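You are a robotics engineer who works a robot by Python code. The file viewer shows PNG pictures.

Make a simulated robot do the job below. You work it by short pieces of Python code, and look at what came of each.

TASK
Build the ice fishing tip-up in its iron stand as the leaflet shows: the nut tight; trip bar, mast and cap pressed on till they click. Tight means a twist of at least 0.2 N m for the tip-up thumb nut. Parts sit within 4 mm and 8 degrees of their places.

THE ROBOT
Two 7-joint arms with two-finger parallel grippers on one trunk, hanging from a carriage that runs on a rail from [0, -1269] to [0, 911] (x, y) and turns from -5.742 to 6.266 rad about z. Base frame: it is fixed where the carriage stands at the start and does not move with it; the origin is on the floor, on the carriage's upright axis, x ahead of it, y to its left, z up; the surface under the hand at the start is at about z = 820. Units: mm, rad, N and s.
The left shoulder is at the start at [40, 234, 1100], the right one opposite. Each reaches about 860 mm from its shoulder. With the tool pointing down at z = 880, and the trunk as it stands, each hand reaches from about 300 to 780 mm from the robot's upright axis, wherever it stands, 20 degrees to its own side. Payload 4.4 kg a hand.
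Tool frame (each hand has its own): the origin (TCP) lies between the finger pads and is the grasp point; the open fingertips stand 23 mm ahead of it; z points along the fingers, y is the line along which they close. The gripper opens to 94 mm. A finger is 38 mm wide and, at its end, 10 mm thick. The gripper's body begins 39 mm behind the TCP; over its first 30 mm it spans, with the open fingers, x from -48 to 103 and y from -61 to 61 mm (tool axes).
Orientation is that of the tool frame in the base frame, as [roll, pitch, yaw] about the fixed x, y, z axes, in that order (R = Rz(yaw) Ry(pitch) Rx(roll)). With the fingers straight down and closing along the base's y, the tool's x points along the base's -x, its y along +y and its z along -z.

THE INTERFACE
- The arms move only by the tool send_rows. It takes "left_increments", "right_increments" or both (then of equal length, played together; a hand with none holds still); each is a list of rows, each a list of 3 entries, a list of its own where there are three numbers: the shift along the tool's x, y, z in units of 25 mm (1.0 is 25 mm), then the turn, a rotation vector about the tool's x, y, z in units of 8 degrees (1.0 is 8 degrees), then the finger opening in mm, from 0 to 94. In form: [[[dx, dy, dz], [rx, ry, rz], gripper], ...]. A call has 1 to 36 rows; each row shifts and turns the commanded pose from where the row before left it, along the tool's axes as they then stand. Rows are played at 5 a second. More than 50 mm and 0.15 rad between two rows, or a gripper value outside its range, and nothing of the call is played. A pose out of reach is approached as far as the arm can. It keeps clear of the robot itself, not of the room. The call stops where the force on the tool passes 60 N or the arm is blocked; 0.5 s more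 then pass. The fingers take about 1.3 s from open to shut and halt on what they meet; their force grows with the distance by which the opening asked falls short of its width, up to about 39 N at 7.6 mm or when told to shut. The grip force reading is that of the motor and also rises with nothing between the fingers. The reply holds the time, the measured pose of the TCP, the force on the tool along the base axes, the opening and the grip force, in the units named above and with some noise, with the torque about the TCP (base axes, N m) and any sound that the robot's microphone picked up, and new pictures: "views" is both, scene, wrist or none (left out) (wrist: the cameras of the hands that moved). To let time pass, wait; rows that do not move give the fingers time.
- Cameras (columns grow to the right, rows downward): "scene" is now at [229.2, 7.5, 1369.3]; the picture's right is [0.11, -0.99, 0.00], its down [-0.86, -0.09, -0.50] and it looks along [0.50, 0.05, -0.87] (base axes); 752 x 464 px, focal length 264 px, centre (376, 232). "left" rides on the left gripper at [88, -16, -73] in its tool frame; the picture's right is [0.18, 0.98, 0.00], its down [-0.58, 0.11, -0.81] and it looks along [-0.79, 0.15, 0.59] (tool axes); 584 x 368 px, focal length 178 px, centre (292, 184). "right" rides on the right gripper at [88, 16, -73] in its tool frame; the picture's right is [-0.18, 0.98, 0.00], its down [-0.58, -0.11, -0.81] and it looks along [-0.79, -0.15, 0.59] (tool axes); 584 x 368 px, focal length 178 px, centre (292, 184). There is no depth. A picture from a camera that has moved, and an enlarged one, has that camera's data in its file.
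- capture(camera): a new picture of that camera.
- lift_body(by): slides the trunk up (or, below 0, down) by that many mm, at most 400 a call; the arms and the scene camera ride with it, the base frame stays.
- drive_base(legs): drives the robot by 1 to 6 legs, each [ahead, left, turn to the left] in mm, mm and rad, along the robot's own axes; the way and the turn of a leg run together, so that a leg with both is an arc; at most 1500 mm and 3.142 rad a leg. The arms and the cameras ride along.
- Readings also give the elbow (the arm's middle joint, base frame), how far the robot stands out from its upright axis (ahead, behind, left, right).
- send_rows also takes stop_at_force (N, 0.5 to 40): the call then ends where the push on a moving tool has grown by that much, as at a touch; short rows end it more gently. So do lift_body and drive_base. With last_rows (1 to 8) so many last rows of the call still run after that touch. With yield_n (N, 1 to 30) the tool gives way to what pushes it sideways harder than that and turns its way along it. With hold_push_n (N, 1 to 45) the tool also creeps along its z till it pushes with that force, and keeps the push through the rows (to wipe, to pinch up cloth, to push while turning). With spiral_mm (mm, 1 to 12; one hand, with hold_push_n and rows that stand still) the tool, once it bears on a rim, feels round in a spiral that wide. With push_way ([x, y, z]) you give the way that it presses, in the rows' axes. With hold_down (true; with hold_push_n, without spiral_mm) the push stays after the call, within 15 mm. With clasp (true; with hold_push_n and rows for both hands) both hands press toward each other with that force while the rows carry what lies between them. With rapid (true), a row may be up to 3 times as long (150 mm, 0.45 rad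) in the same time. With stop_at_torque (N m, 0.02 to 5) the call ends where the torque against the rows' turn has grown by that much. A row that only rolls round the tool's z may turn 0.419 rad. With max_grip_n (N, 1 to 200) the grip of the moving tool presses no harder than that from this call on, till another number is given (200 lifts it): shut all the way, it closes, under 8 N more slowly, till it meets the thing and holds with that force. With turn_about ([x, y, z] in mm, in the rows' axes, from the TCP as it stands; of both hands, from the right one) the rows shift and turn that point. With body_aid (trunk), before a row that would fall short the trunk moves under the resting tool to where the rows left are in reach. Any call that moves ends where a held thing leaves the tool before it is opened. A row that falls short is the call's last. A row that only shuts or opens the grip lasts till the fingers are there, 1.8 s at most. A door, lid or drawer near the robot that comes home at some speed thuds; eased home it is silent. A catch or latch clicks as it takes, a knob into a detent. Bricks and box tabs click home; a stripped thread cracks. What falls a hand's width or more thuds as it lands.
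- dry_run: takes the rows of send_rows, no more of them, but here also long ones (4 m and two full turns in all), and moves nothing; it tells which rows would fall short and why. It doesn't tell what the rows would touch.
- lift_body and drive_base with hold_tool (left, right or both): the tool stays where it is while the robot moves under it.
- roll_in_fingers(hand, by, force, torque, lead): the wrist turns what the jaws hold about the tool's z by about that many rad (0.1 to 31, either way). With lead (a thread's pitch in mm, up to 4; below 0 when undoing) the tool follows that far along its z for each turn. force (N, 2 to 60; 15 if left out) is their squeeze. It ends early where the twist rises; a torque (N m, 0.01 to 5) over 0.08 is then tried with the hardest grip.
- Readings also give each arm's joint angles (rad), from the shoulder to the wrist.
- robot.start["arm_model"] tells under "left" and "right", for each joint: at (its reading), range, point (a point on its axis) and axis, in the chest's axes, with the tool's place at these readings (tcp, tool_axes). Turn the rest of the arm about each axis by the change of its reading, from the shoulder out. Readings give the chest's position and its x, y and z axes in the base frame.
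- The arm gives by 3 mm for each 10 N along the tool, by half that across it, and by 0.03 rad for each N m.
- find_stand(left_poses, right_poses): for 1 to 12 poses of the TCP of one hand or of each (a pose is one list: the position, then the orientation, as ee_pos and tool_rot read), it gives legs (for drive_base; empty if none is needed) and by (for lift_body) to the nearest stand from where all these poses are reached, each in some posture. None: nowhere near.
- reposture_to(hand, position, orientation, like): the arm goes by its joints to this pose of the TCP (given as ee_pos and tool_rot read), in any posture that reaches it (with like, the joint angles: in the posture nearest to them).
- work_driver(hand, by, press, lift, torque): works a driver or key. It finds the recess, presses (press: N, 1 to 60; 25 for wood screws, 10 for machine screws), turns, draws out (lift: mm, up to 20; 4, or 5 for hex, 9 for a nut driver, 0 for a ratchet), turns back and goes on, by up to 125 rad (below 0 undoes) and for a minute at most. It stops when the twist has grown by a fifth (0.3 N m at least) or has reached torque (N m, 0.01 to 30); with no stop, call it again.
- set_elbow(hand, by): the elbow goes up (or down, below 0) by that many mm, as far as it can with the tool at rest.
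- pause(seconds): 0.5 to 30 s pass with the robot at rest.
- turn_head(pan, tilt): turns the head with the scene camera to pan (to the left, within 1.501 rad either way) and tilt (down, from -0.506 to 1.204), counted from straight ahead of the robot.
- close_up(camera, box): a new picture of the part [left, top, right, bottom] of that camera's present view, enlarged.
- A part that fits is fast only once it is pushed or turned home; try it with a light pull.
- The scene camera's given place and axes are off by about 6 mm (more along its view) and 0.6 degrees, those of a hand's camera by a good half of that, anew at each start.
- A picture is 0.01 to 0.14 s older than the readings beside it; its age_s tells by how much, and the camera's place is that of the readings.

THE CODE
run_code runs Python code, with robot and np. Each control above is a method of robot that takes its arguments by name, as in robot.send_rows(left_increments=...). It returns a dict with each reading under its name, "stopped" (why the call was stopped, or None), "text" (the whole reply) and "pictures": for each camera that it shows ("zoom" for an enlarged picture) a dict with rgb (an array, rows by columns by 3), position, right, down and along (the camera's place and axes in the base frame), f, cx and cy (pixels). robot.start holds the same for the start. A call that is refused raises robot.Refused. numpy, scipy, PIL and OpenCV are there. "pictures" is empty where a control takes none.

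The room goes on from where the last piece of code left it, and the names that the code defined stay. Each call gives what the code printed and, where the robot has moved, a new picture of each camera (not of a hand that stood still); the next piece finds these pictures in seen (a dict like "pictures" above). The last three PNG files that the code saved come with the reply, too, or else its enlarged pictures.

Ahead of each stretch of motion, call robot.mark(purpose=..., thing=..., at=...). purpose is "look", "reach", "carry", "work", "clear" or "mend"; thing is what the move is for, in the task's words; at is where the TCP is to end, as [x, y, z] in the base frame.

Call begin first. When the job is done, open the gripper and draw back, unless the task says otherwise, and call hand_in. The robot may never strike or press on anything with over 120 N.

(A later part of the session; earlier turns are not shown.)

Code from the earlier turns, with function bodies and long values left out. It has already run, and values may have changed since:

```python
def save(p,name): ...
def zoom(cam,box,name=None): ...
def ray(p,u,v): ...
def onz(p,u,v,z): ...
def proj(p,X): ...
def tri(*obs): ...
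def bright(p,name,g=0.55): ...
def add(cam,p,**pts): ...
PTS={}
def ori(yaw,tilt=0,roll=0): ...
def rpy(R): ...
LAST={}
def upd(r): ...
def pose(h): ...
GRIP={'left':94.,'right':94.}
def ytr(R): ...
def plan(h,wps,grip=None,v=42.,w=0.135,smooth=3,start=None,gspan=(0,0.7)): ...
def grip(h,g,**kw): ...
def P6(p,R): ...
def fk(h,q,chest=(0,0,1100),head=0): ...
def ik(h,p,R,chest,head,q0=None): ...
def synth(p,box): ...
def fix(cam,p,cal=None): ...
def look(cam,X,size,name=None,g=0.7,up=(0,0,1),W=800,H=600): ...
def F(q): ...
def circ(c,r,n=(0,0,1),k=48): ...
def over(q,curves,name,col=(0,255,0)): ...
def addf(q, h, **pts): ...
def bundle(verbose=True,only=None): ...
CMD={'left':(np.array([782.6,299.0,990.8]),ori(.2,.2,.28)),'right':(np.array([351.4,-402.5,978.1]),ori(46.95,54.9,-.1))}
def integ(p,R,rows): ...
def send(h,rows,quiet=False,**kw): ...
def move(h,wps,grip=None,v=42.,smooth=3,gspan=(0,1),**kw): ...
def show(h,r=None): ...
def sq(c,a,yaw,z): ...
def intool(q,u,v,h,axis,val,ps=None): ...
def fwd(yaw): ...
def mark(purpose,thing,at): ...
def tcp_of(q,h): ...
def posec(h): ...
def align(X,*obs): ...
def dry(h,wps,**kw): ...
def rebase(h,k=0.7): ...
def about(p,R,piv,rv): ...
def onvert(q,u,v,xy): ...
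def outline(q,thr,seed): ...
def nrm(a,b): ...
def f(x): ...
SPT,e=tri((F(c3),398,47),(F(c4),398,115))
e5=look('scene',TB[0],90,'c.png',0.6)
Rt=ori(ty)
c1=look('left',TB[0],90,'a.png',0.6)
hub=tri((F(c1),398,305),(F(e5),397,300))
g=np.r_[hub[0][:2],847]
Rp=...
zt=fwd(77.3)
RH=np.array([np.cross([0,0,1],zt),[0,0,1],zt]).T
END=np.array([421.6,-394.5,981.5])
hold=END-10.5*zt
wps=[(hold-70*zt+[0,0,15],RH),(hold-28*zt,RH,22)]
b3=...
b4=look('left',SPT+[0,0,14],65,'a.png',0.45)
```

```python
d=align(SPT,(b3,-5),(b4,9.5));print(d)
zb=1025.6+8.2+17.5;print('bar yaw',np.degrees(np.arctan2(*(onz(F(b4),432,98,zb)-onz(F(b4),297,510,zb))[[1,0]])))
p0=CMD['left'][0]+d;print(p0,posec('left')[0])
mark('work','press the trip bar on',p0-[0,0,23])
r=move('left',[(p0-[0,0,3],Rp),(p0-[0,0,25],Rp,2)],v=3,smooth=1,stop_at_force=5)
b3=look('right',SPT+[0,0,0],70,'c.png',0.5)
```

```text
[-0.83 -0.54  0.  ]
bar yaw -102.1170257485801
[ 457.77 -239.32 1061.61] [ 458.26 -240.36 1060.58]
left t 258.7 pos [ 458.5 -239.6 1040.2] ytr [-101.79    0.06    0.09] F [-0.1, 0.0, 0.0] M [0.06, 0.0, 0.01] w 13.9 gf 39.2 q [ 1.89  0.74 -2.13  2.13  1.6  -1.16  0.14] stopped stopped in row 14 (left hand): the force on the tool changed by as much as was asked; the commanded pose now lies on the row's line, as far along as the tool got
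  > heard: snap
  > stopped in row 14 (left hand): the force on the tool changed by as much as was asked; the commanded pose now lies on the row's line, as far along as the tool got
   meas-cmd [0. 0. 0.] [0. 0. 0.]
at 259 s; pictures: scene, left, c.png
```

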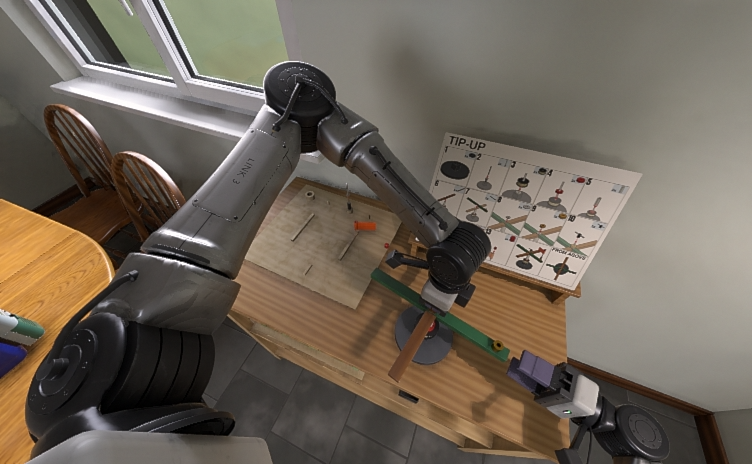

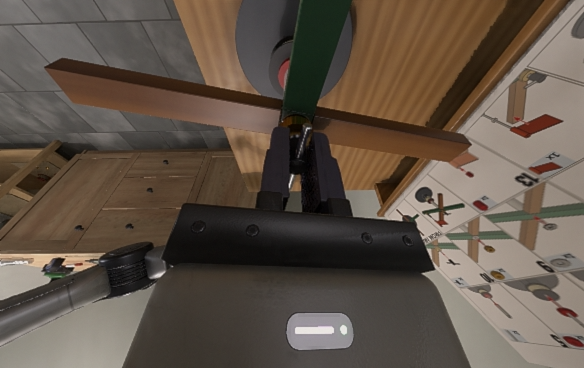

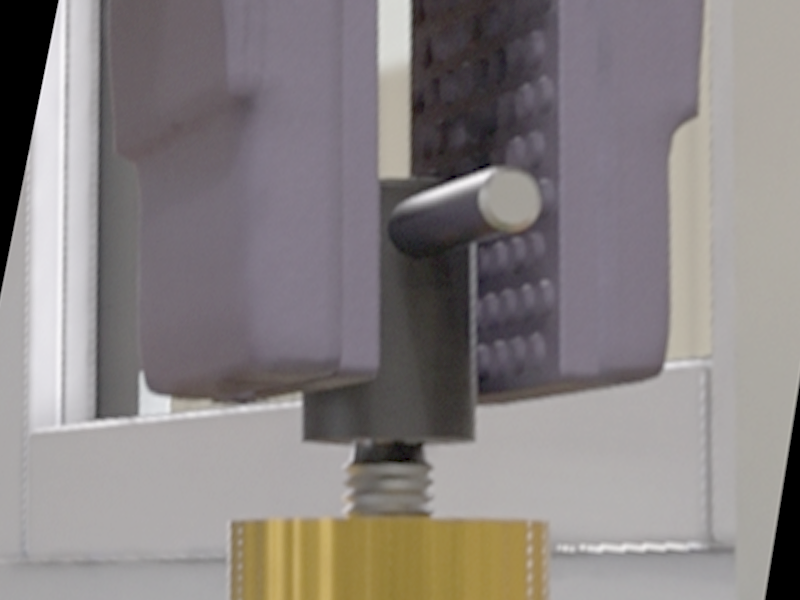

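```python
def dz(h,mm,step=1.0,**kw):
    n=int(np.ceil(abs(mm)/step));R=CMD[h][1];d=(R.T@np.array([0,0,mm/n])/25).tolist()
    return send(h,[[d,[0,0,0],GRIP[h]]]*n+[[[0,0,0],[0,0,0],GRIP[h]]]*2,**kw)
mark('work','press the trip bar home and try it',CMD['left'][0]-[0,0,4])
r=dz('left',-4,1.5,stop_at_force=20)
b1=look('right',SPT,70,'a.png',0.5)
r=dz('left',7.5,2.5,stop_at_force=25)
b2=look('right',SPT,70,'b.png',0.5)
```

```text
left t 259.8 pos [ 458.8 -239.8 1040.2] ytr [-101.79    0.06    0.09] F [-0.3, 0.8, 9.5] M [0.17, 0.07, 0.03] w 13.9 gf 38.8 q [ 1.89  0.74 -2.13  2.13  1.6  -1.16  0.14] stopped None
  > left_mean force: [-0.48, 0.81, 9.59]
  > right_mean force: [0.0, 0.26, -0.12]
   meas-cmd [0. 0. 0.] [0. 0. 0.]
left t 261.0 pos [ 458.5 -240.4 1042.7] ytr [-101.79    0.06    0.15] F [0.9, 0.3, -4.8] M [0.04, -0.05, -0.02] w 13.9 gf 39.3 q [ 1.9   0.74 -2.12  2.13  1.6  -1.17  0.14] stopped None
  > left_mean force: [0.52, 0.18, -4.52]
  > right_mean force: [0.19, 0.32, -0.15]
   meas-cmd [0. 0. 0.] [0. 0. 0.]
at 261 s; pictures: scene, a.png, b.png
```

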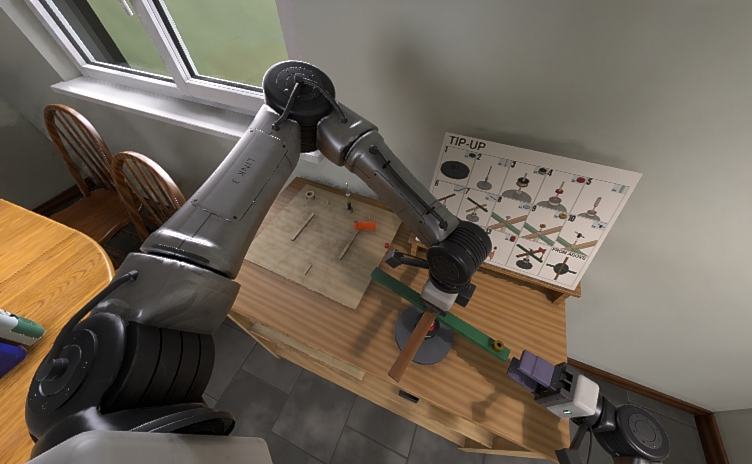

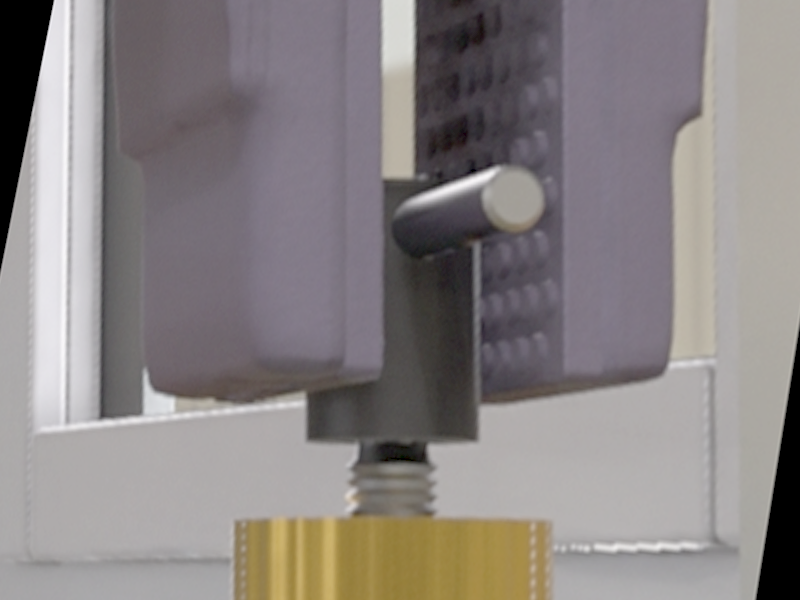

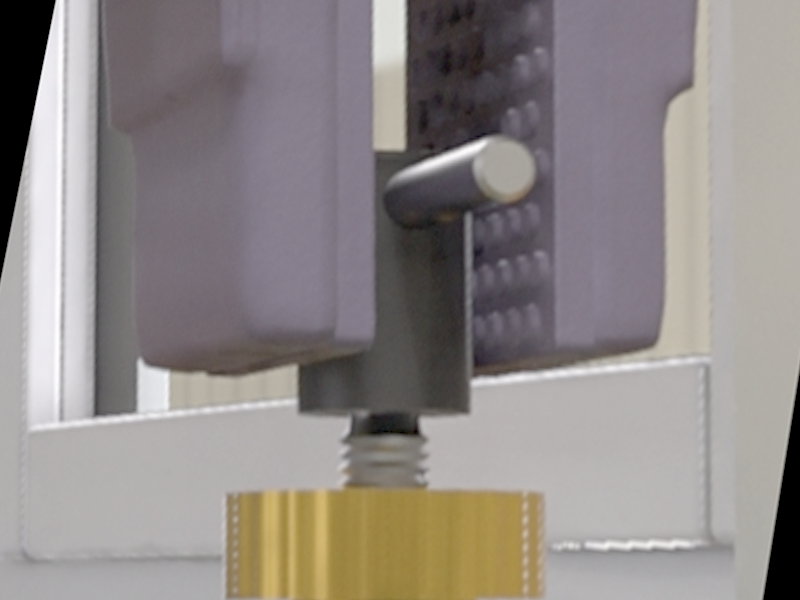

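```python
CMD['left']=(CMD['left'][0]+[0,0,1.2],CMD['left'][1])
r=dz('left',-4.8,2.4)
b2=look('right',SPT,70,'c.png',0.5)
mt=PTS['mtop'];print(mt);Rm=ori(-40);g=np.r_[mt[:2],940];pre=np.r_[mt[:2],1000]
p0=CMD['left'][0]
wps=[(p0+[0,0,50],Rp,22),([720,70,1040],ori(-48)),(pre+[-3,-3,18],Rm),(pre,Rm,22)]
if dry('left',wps+[(g,Rm)]):
    mark('clear','trip bar',wps[0][0]);grip('left',32,quiet=True)
    mark('reach','mast',g);r=move('left',wps,smooth=2)
    c1=look('left',mt+[0,0,-15],110,'a.png',0.6)
    c2=look('scene',mt+[0,0,0],130,'b.png',0.6)
    b2=look('right',SPT,70,'c.png',0.5)
```

```text
left t 261.9 pos [ 458.7 -239.7 1040.5] ytr [-101.79    0.06    0.15] F [-0.2, -0.4, 1.1] M [0.06, -0.05, 0.01] w 13.9 gf 39.0 q [ 1.89  0.74 -2.12  2.13  1.6  -1.16  0.15] stopped None
  > left_mean force: [-0.03, 0.28, 0.16]
  > right_mean force: [-0.05, -0.5, -0.01]
   meas-cmd [0.2 0.7 1.4] [0. 0. 0.]
[774.87 129.94 962.1 ]
20 rows: every row is in reach
left t 266.6 pos [774.8 128.1 998.6] ytr [-40.48  -0.34  -0.38] F [-0.5, -0.2, 0.5] M [0.03, -0.02, -0.02] w 31.8 gf 0.1 q [ 1.72  1.25 -2.11  1.11  1.8  -1.25 -0.29] stopped None
   meas-cmd [-0.07 -1.84 -1.4 ] [-0.07  0.51 -0.48]
at 267 s; pictures: scene, left, a.png, b.png, c.png
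```

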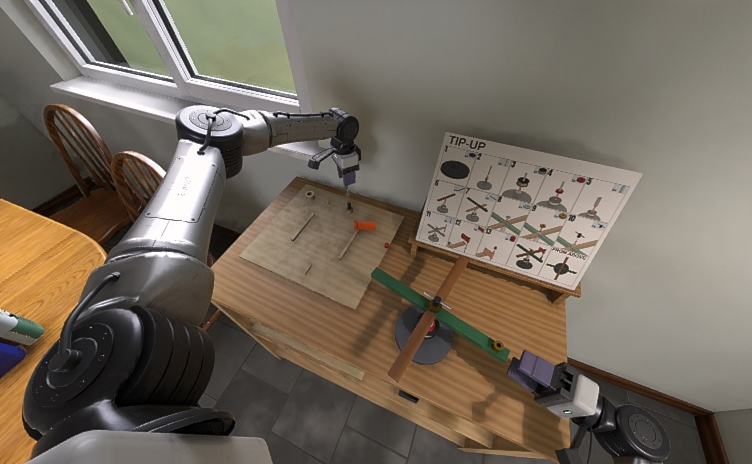

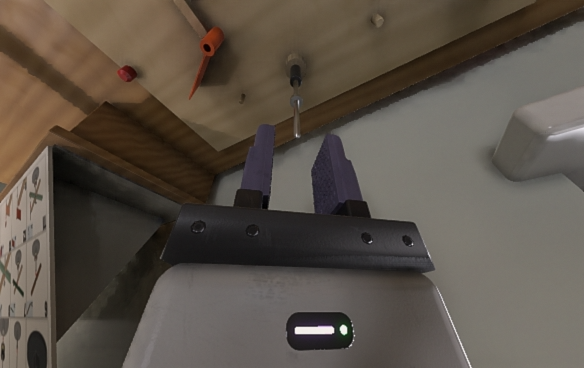

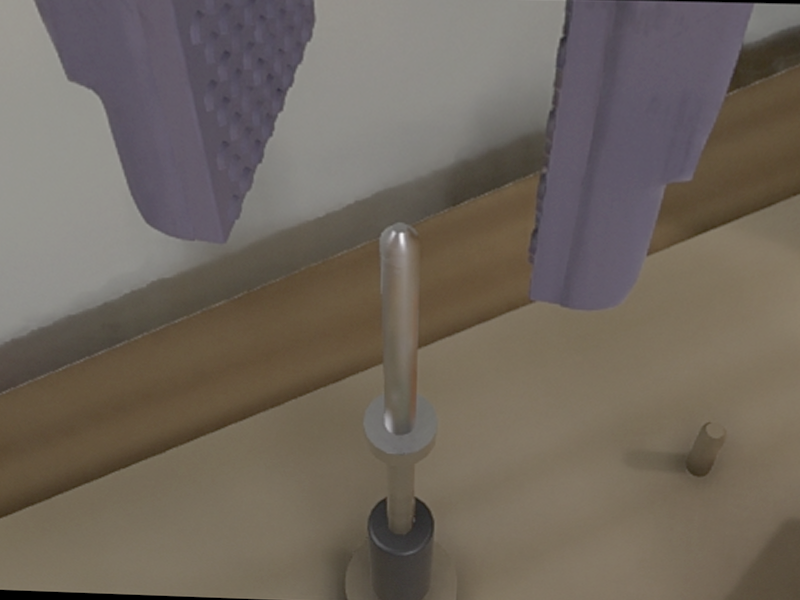

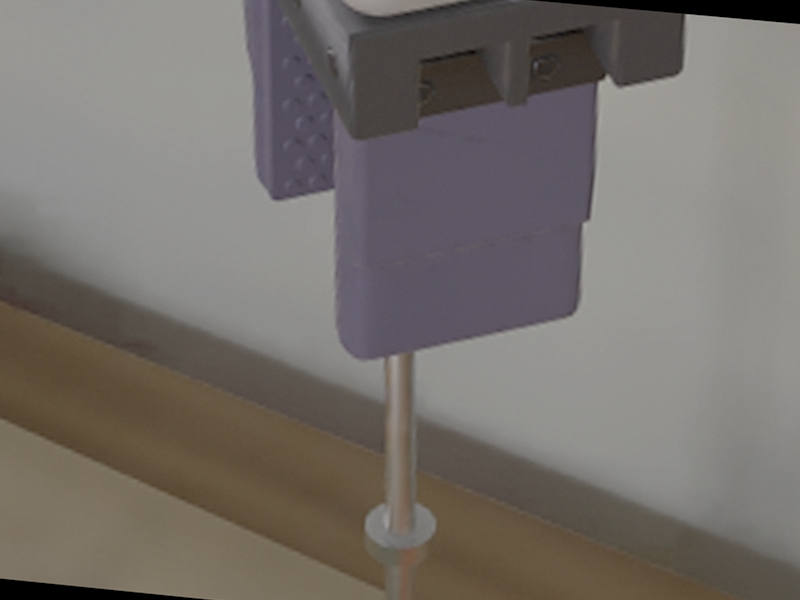

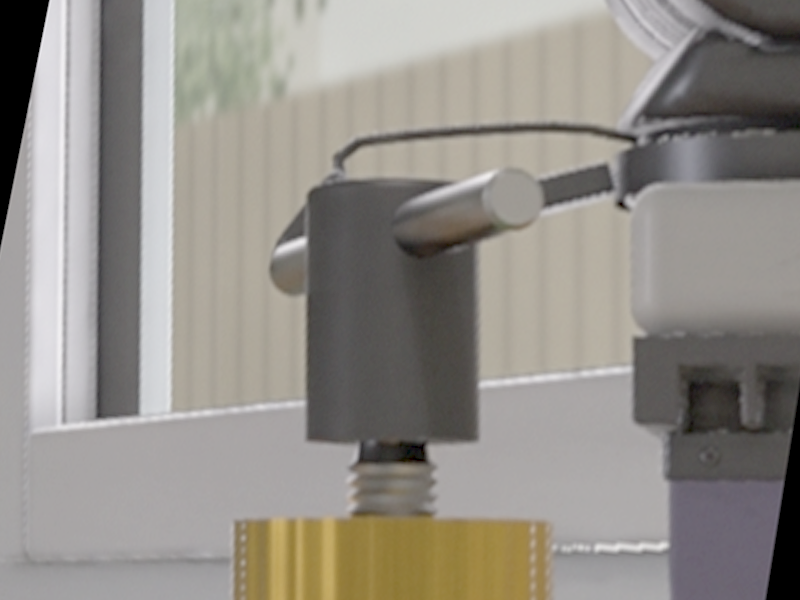

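```python
print('collar',tri((F(c1),400,423),(F(c2),400,526)))
f1=look('left',[715,25,855],180,'a.png',0.6)
rebase('left');g=np.r_[mt[:2],940]
r=move('left',[(g+[0,0,35],Rm),(g,Rm)],v=22,smooth=2)
r=grip('left',0)
b1=look('right',END+[0,0,0],130,'b.png',0.6)
b2=look('scene',END,140,'c.png',0.6)
```

```text
collar (array([774.92, 129.92, 912.01]), array([0.17, 0.17]))
left t 267.9 pos [776.3 130.8 939.3] ytr [-39.91  -0.11   0.15] F [0.9, -0.6, 0.3] M [0.01, 0.01, 0.01] w 31.8 gf 0.1 q [ 1.57  1.2  -2.09  1.04  1.85 -1.12 -0.32] stopped None
   meas-cmd [ 1.43  0.86 -0.7 ] [ 0.19 -0.01  0.09]
left t 269.3 pos [776.3 130.8 939.4] ytr [-39.91  -0.11   0.15] F [-0.4, -0.2, 0.5] M [-0.04, 0.02, 0.0] w 4.1 gf 38.7 q [ 1.57  1.2  -2.09  1.04  1.85 -1.12 -0.32] stopped None
  > left_mean force: [0.11, 0.07, 0.3]
  > right_mean force: [-0.12, 0.2, -0.05]
   meas-cmd [ 1.43  0.86 -0.6 ] [ 0.19 -0.01  0.09]
at 269 s; pictures: scene, left, a.png, b.png, c.png
```

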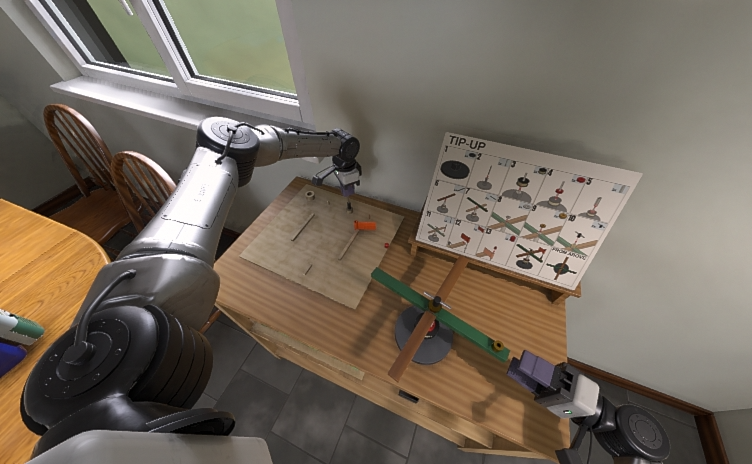

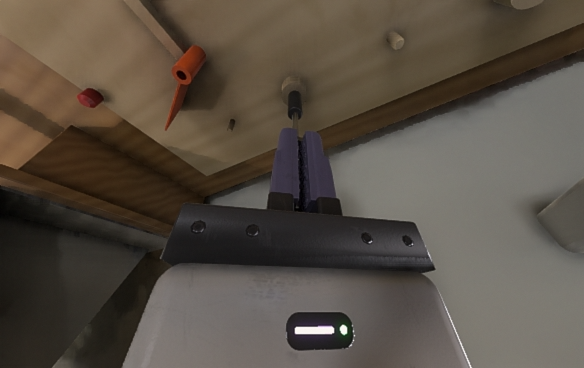

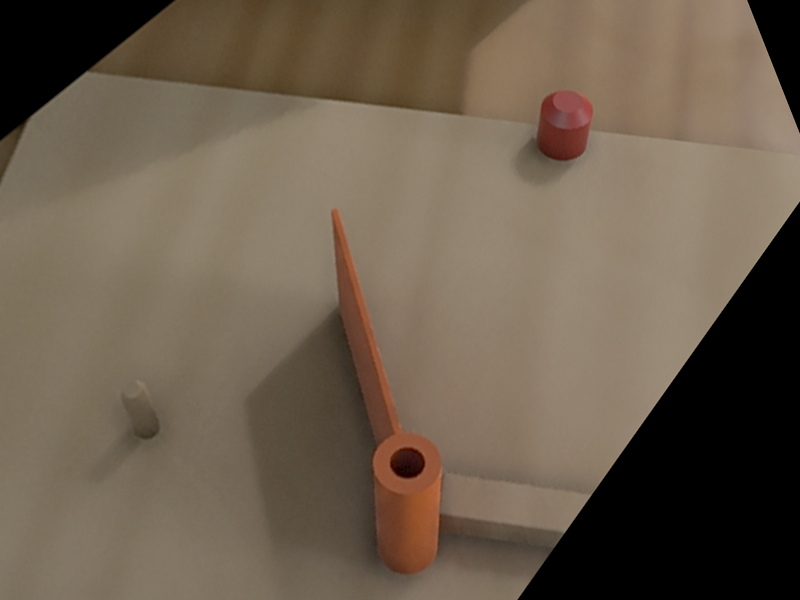

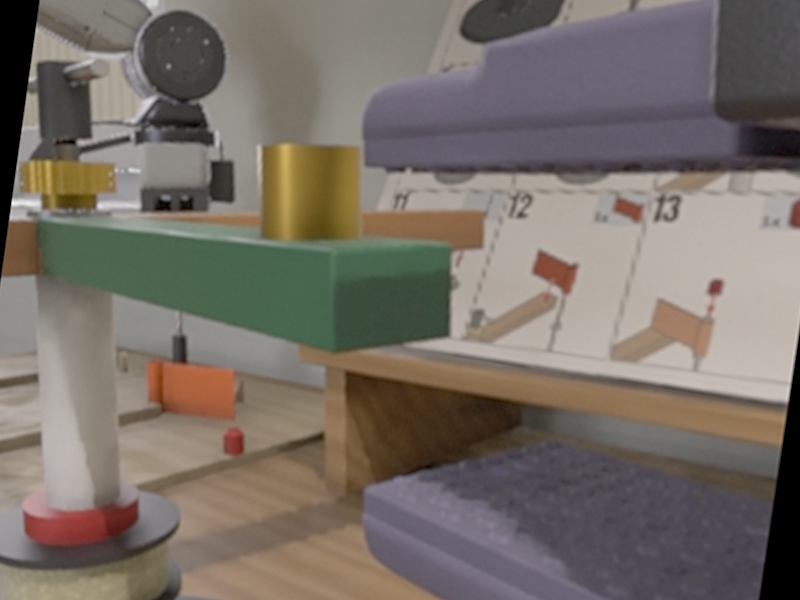

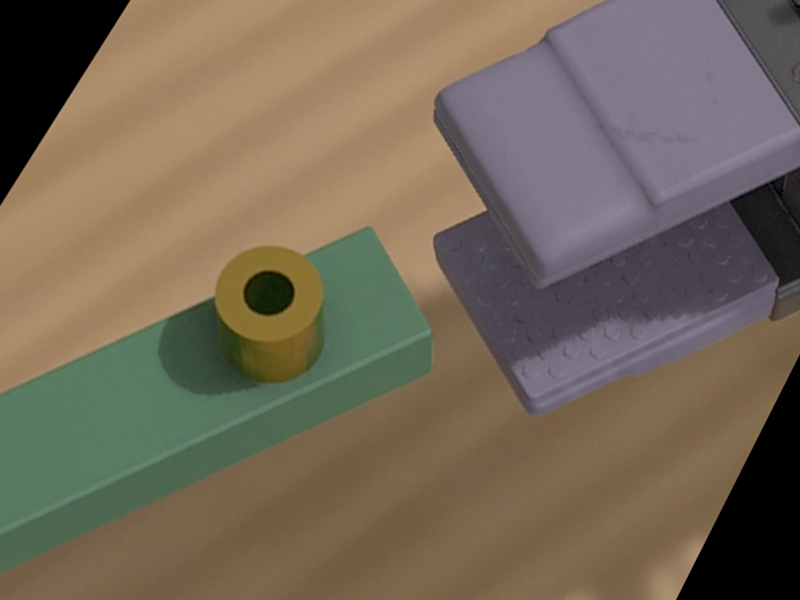

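```python
add('left',f1,fhole=(407,463),ftip=(335,210),cap=(567,102))
T=lambda a,b:tri((F(b1),*a),(F(b2),*b))
rt,rb_,fu,fl=T((333,245),(433,329)),T((333,352),(433,371)),T((364,165),(540,288)),T((364,488),(527,404));print(rt,rb_,fu,fl)
dd=(rt[0]+rb_[0])/2-(fu[0]+fl[0])/2;print('tool-frame offset',RH.T@dd)
off=RH.T@dd
mv=RH@np.array([off[0]+(18.4-12),off[1],off[2]+12.5]);print(mv)
assert 24<np.linalg.norm(mv)<33
mark('reach','green rail end, to steady it',CMD['right'][0]+mv)
r=move('right',[(CMD['right'][0]+mv,RH)],v=14,smooth=1.5)
r=grip('right',0,max_grip_n=25)
b1=look('right',END+[0,0,0],130,'b.png',0.6)
b2=look('scene',END,140,'c.png',0.6)
```

```text
(array([ 409.65, -391.71,  990.94]), array([0.41, 0.41])) (array([ 409.52, -391.7 ,  974.74]), array([0.47, 0.47])) (array([ 399.51, -406.64, 1002.32]), array([0.32, 0.32])) (array([ 399.85, -405.66,  958.83]), array([0.03, 0.03]))
tool-frame offset [-6.48  2.27 16.27]
[ 6.41 28.05  2.27]
right t 270.4 pos [ 420.9 -404.3  982. ] ytr [-12.98   0.11  89.99] F [-0.3, 0.2, 0.2] M [-0.01, 0.0, 0.04] w 40.8 gf 0.0 q [ 0.8   0.36 -1.08  1.34  2.43 -1.14 -0.03] stopped None
   meas-cmd [ 1.36 -0.29 -1.77] [-0.04 -0.11 -0.28]
right t 272.2 pos [ 421.  -404.1  982.2] ytr [-12.87  -0.06  89.82] F [0.0, 1.8, -0.2] M [-0.05, 0.02, 0.03] w 15.0 gf 22.6 q [ 0.8   0.36 -1.08  1.34  2.43 -1.14 -0.03] stopped None
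  > left_mean force: [-0.14, -0.31, 0.0]
  > right_mean force: [0.26, 0.17, -0.24]
   meas-cmd [ 1.46 -0.09 -1.57] [-0.17  0.1  -0.17]
at 272 s; pictures: scene, right, b.png, c.png
```

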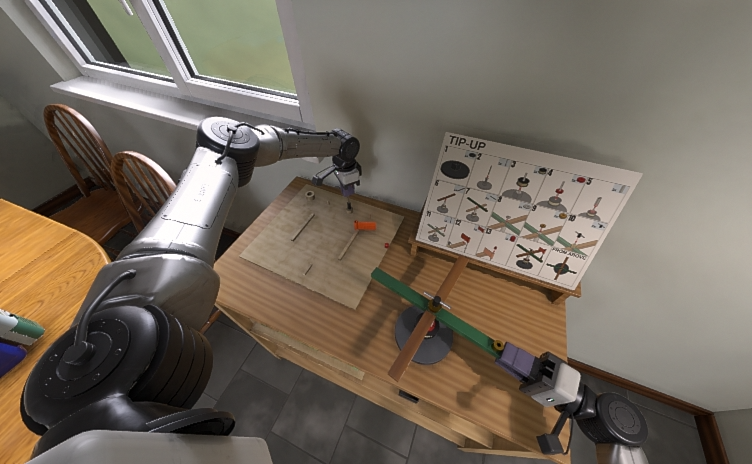

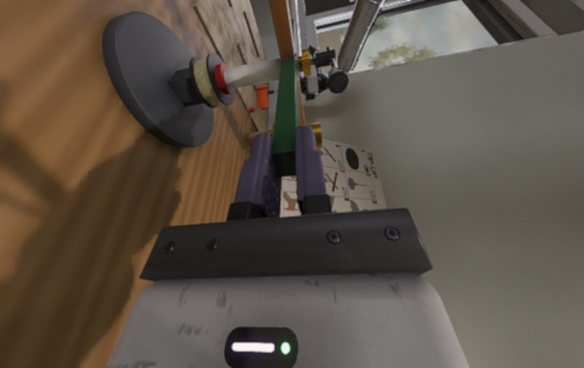

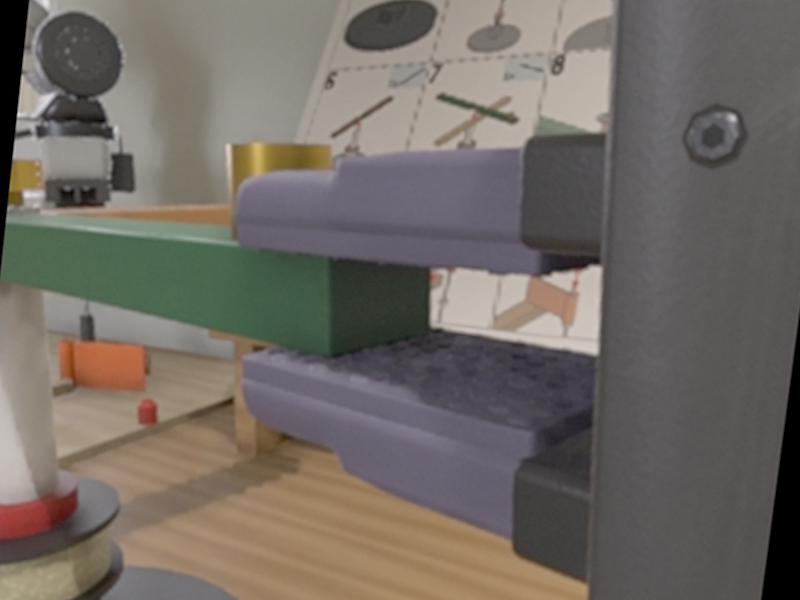

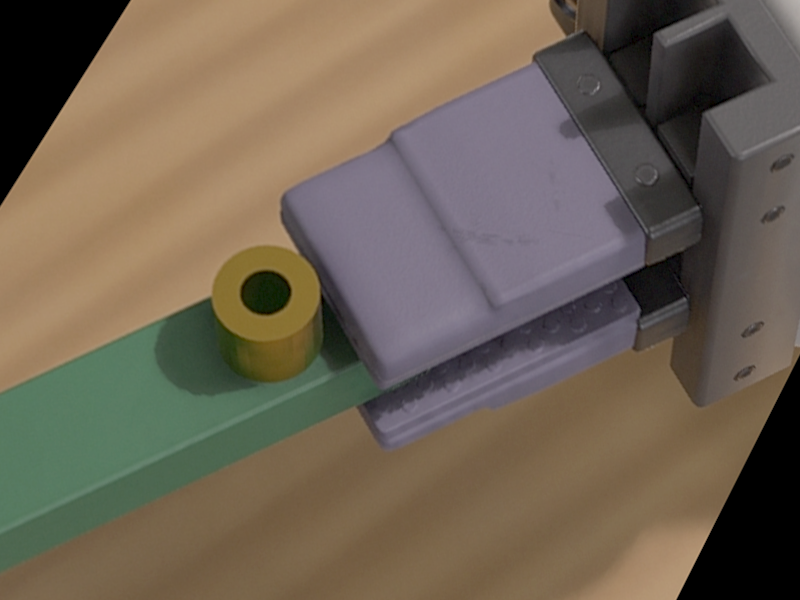

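```python
SK=tri((F(b1),279,146),(F(b2),266,292));print(SK);SK=SK[0]
hv=SK+[0,0,112+9];p0=CMD['left'][0]
wps=[(p0+[0,0,32],Rm,14),([690,40,1130],Rm),([525,-265,1160],Rm),(hv+[10,10,16],Rm),(hv,Rm,18)]
if dry('left',wps+[(hv-[0,0,30],Rm)]):
    mark('carry','mast',hv-[0,0,25]);r=move('left',wps,smooth=2)
    b1=look('right',SK+[0,0,22],90,'a.png',0.55)
    b2=look('left',SK+[0,0,22],80,'b.png',0.55)
    b3=look('scene',SK+[0,0,22],80,'c.png',0.55)
```

```text
(array([ 426.35, -369.03, 1006.75]), array([1.41, 1.41]))
24 rows: every row is in reach
left t 277.1 pos [ 428.  -370.  1127.1] ytr [-39.91  -0.11   0.15] F [-0.7, -0.3, 0.3] M [0.03, 0.01, -0.02] w 4.1 gf 39.5 q [ 1.91  0.42 -1.9   1.85  1.83 -1.32  1.25] stopped None
   meas-cmd [ 1.65 -0.97 -0.65] [ 0.19 -0.01  0.09]
at 277 s; pictures: scene, left, a.png, b.png, c.png
```

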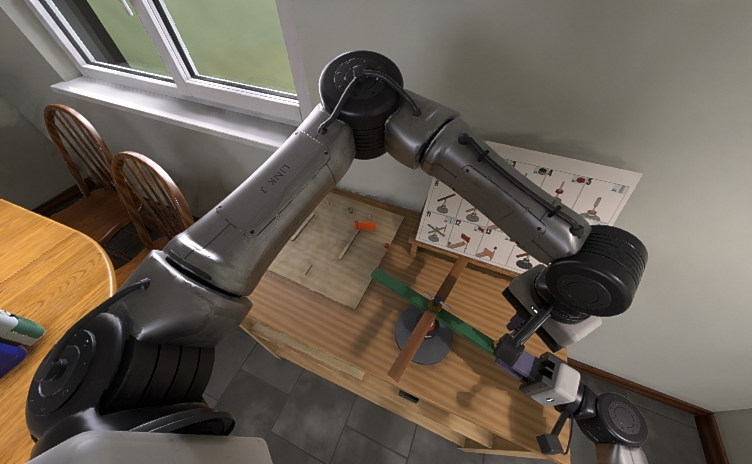

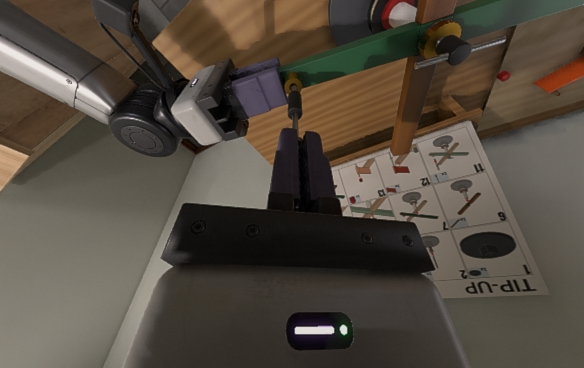

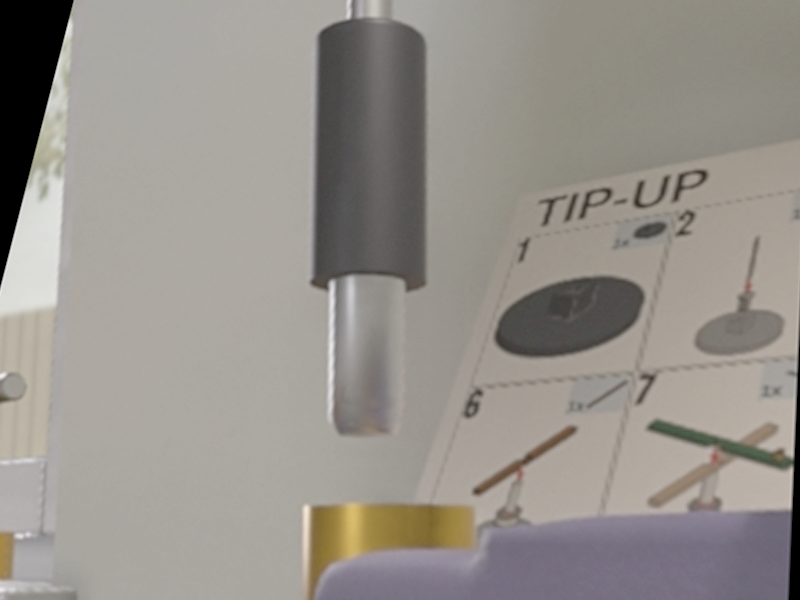

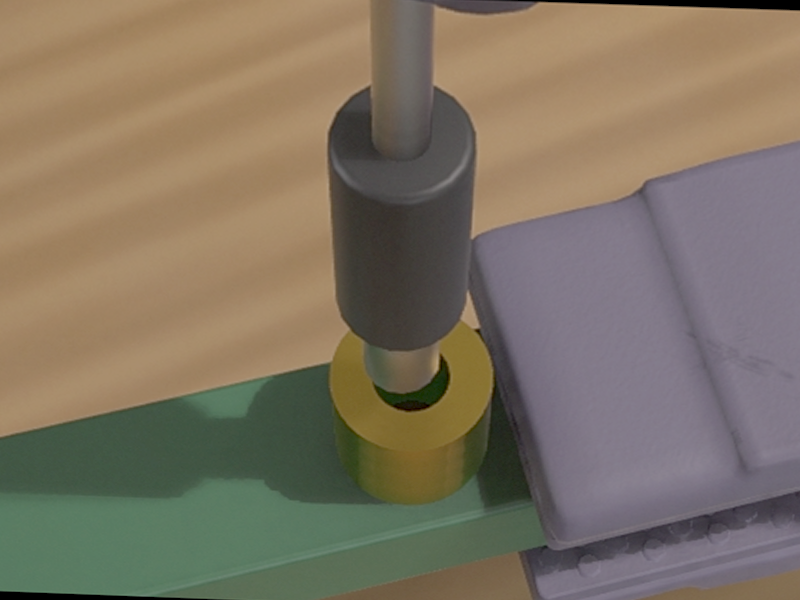

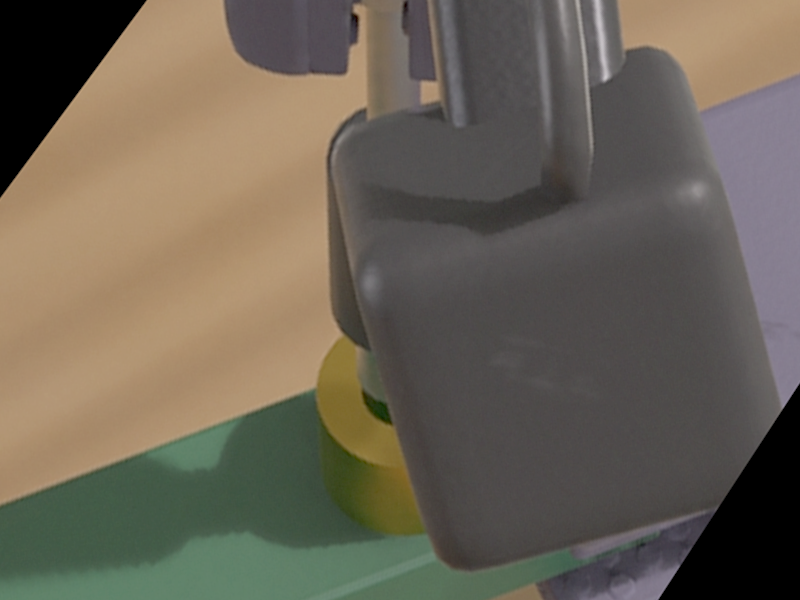

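```python
d=align(SK,(b1,23),(b2,10));print(d,F(b1)['right'],F(b2)['right'])
p0,R2=about(CMD['left'][0]+d,Rm,SK+[0,0,8],-0.6*fwd(38))
mark('work','press the mast in',p0-[0,0,25])
r=move('left',[(p0-[0,0,5],R2)],v=3,smooth=1)
b1=look('right',SK+[0,0,12],60,'a.png',0.55)
b2=look('left',SK+[0,0,12],50,'b.png',0.55)
```

```text
[ 1.44 -1.98  0.  ] [ 0.61 -0.79  0.  ] [-0.46 -0.89 -0.  ]
left t 278.0 pos [ 428.4 -369.6 1120.6] ytr [-40.08   0.4   -0.15] F [0.3, 1.0, -1.0] M [0.0, -0.02, 0.02] w 4.1 gf 39.4 q [ 1.9   0.43 -1.9   1.86  1.81 -1.31  1.25] stopped None
   meas-cmd [ 1.34  0.48 -2.17] [ 0.1   0.16 -0.08]
at 278 s; pictures: scene, left, a.png, b.png
```

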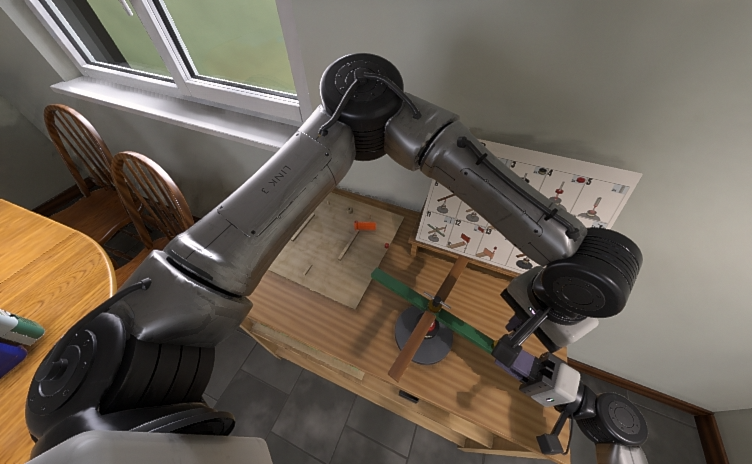

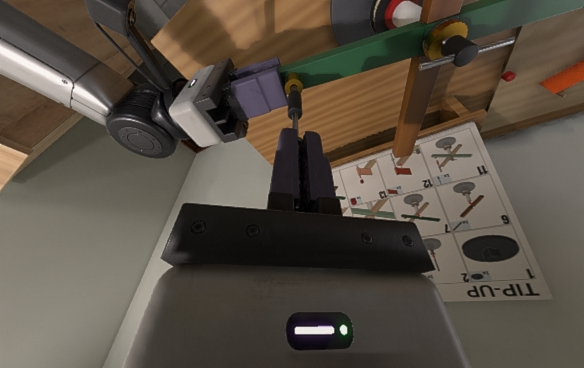

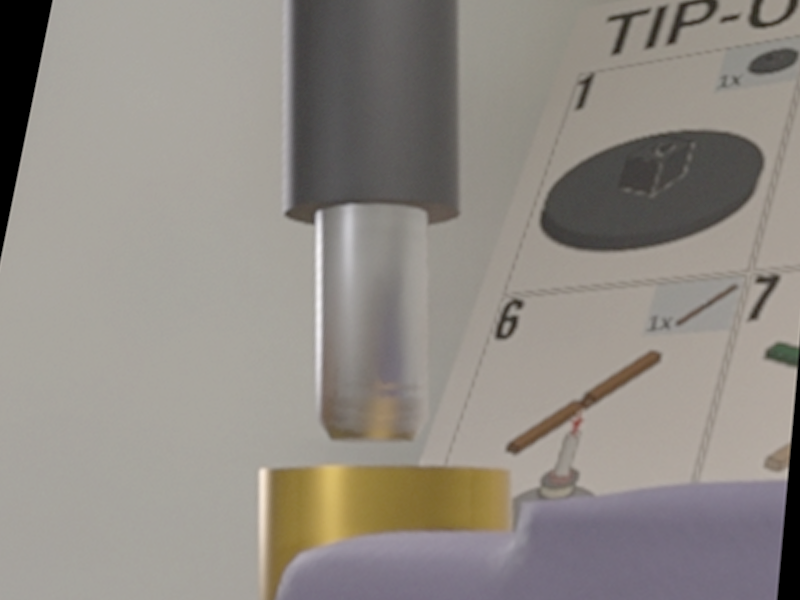

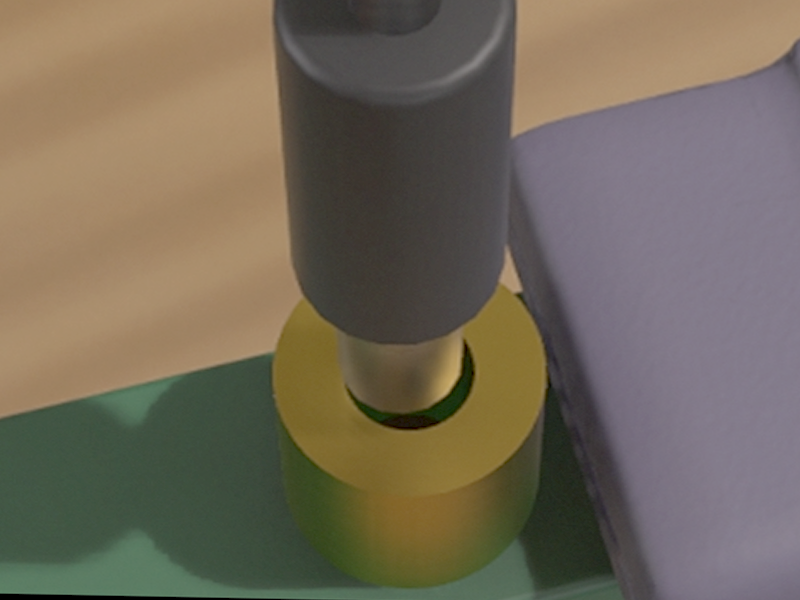

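```python
d=align(SK,(b1,14),(b2,9.5));print(d)
p0=CMD['left'][0]+d*0.9
r=move('left',[(p0-[0,0,1],R2),(p0-[0,0,24],R2,2)],v=1.5,smooth=1,stop_at_force=10);show('right')
b1=look('right',SK+[0,0,12],60,'a.png',0.55)
b2=look('left',SK+[0,0,12],50,'b.png',0.55)
```

```text
[ 0.44 -0.94  0.  ]
left t 281.3 pos [ 427.8 -371.7 1101.7] ytr [-40.03   0.17  -0.09] F [-0.3, 0.2, 9.9] M [0.17, 0.13, -0.01] w 4.1 gf 38.9 q [ 1.87  0.42 -1.92  1.85  1.78 -1.29  1.26] stopped None
  > heard: snap
   meas-cmd [ 0.35 -0.77  2.93] [ 0.29  0.3  -0.03]
right t 281.3 pos [ 420.3 -405.1  981.4] ytr [-12.81  -0.    90.05] F [0.7, 0.2, 0.4] M [-0.01, -0.03, 0.05] w 15.0 gf 22.8 q [ 0.8   0.36 -1.08  1.34  2.43 -1.15 -0.04] stopped None
  > heard: snap
at 281 s; pictures: scene, left, a.png, b.png
```

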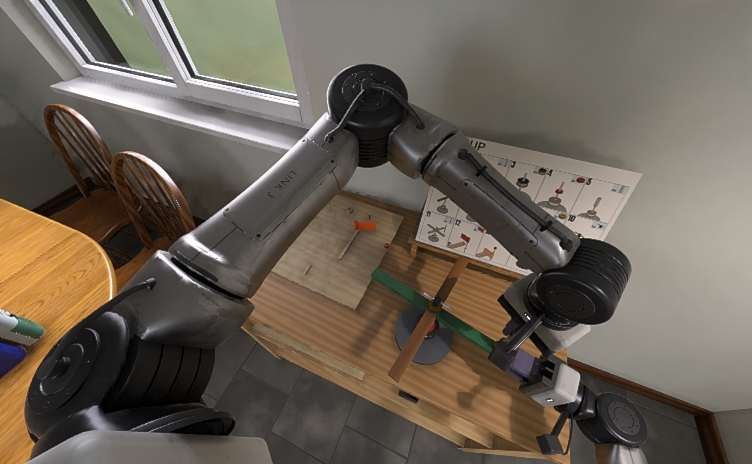

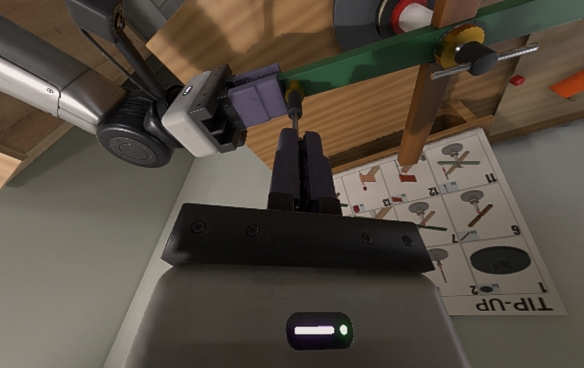

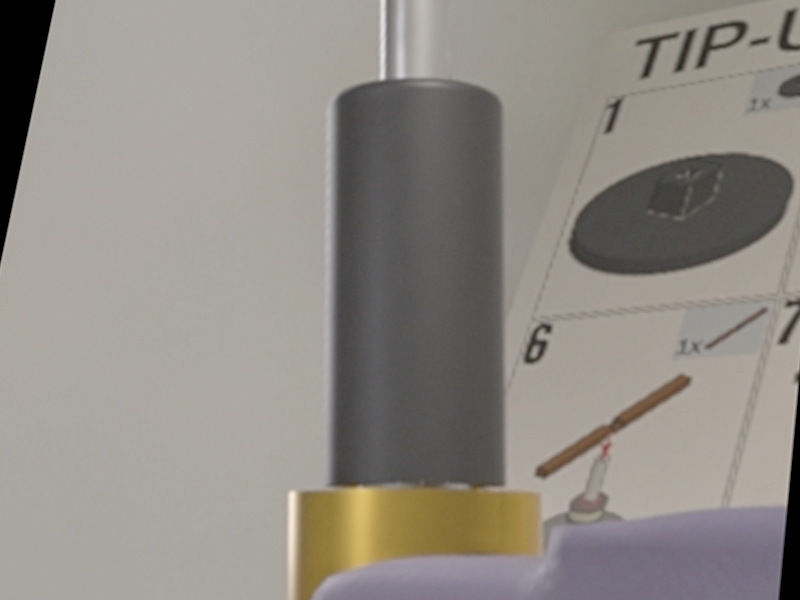

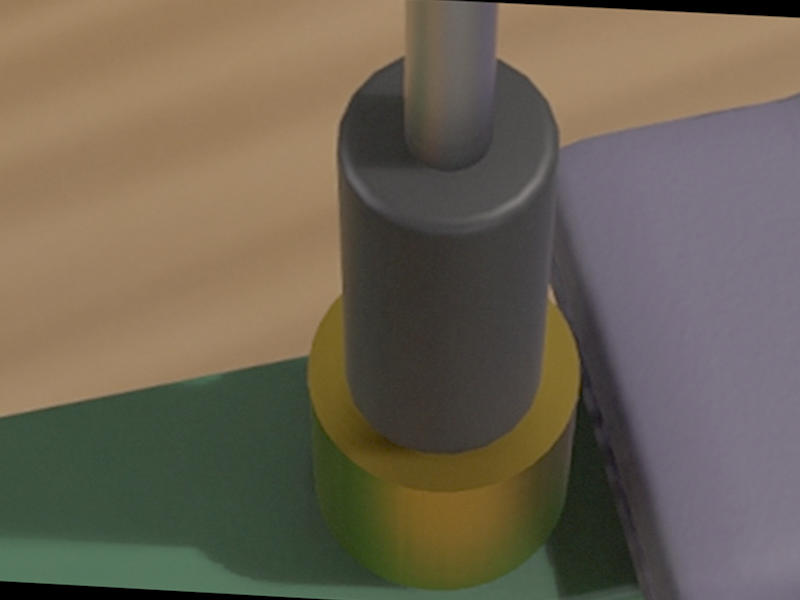

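```python
mark('work','try the mast with a light pull',CMD['left'][0]+[0,0,6.5])
r=dz('left',6.5,2.2);print(LAST['right_ft_force'])
b1=look('right',SK+[0,0,12],60,'a.png',0.55)
```

```text
left t 282.4 pos [ 427.7 -370.2 1102.8] ytr [-39.97   0.29  -0.09] F [0.3, -0.4, -1.9] M [-0.1, -0.01, -0.03] w 4.1 gf 38.7 q [ 1.87  0.42 -1.92  1.85  1.78 -1.29  1.26] stopped None
  > left_mean force: [0.21, -0.11, -1.93]
  > right_mean force: [-0.2, 0.8, 0.02]
   meas-cmd [ 0.25  0.73 -2.47] [0.22 0.21 0.03]
[-0.1, 1.6, 0.3]
at 282 s; pictures: scene, a.png
```

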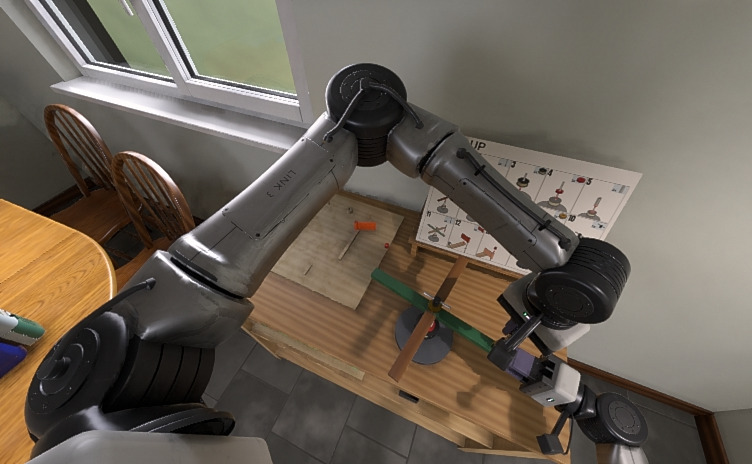

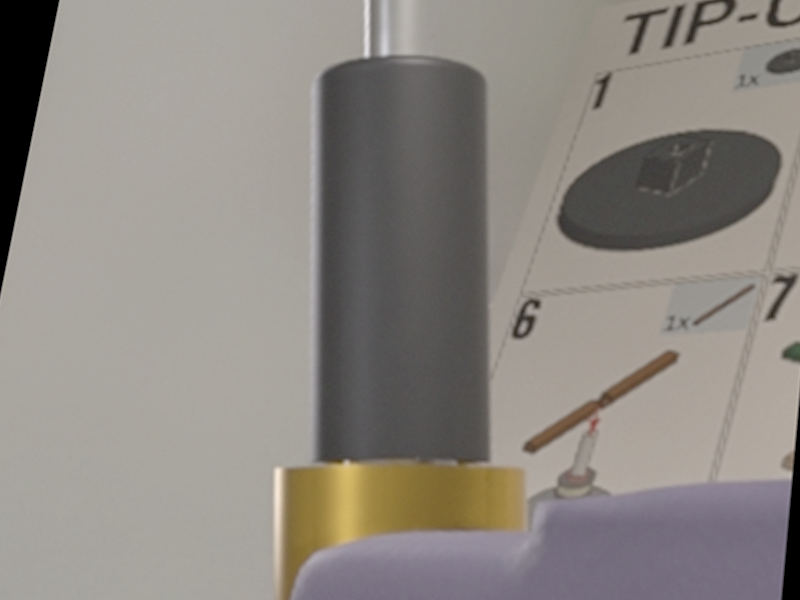

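```python
bundle(False);fh=PTS['fhole'];ft=PTS['ftip'];fy=np.degrees(np.arctan2(*(onz(F(f1),335,210,fh[2])-onz(F(f1),407,463,fh[2]))[[1,0]]));print(fh,ft,fy,PTS['cap'])
Rf=ori(fy+180);g=np.r_[fh[:2],870];pre=g+[0,0,36]
p0=CMD['left'][0]
wps=[(p0+[0,0,65],Rm,22),([590,-110,1130],ori(35)),(pre+[-8,-12,60],ori(103)),(pre,Rf,28)]
if dry('left',wps+[(g,Rf)]):
    mark('clear','mast',wps[0][0]);send('left',[[[0,0,0.05],[0,0,0],0.],[[0,0,0],[0,0,0],34.]],quiet=True)
    mark('reach','flag',g);r=move('left',wps,smooth=2)
    c1=look('left',fh+[5,-15,0],120,'a.png',0.6)
    m1=look('right',[428,-371,1100],70,'b.png',0.55)
    m2=look('scene',[428,-371,1100],70,'c.png',0.55)
```

```text
[708.34  71.18 867.31] [731.31  10.08 866.05] -69.1586571998607 [679.01 -50.62 843.84]
28 rows: every row is in reach
left t 289.1 pos [709.3  73.2 906.2] ytr [110.73   0.17   0.03] F [-0.4, -0.4, -0.5] M [0.04, -0.03, 0.0] w 34.2 gf 0.1 q [ 1.55  1.26 -2.11  1.4   1.67 -1.03  2.64] stopped None
   meas-cmd [0.96 2.02 0.2 ] [ 0.15  0.09 -0.11]
at 289 s; pictures: scene, left, a.png, b.png, c.png
```

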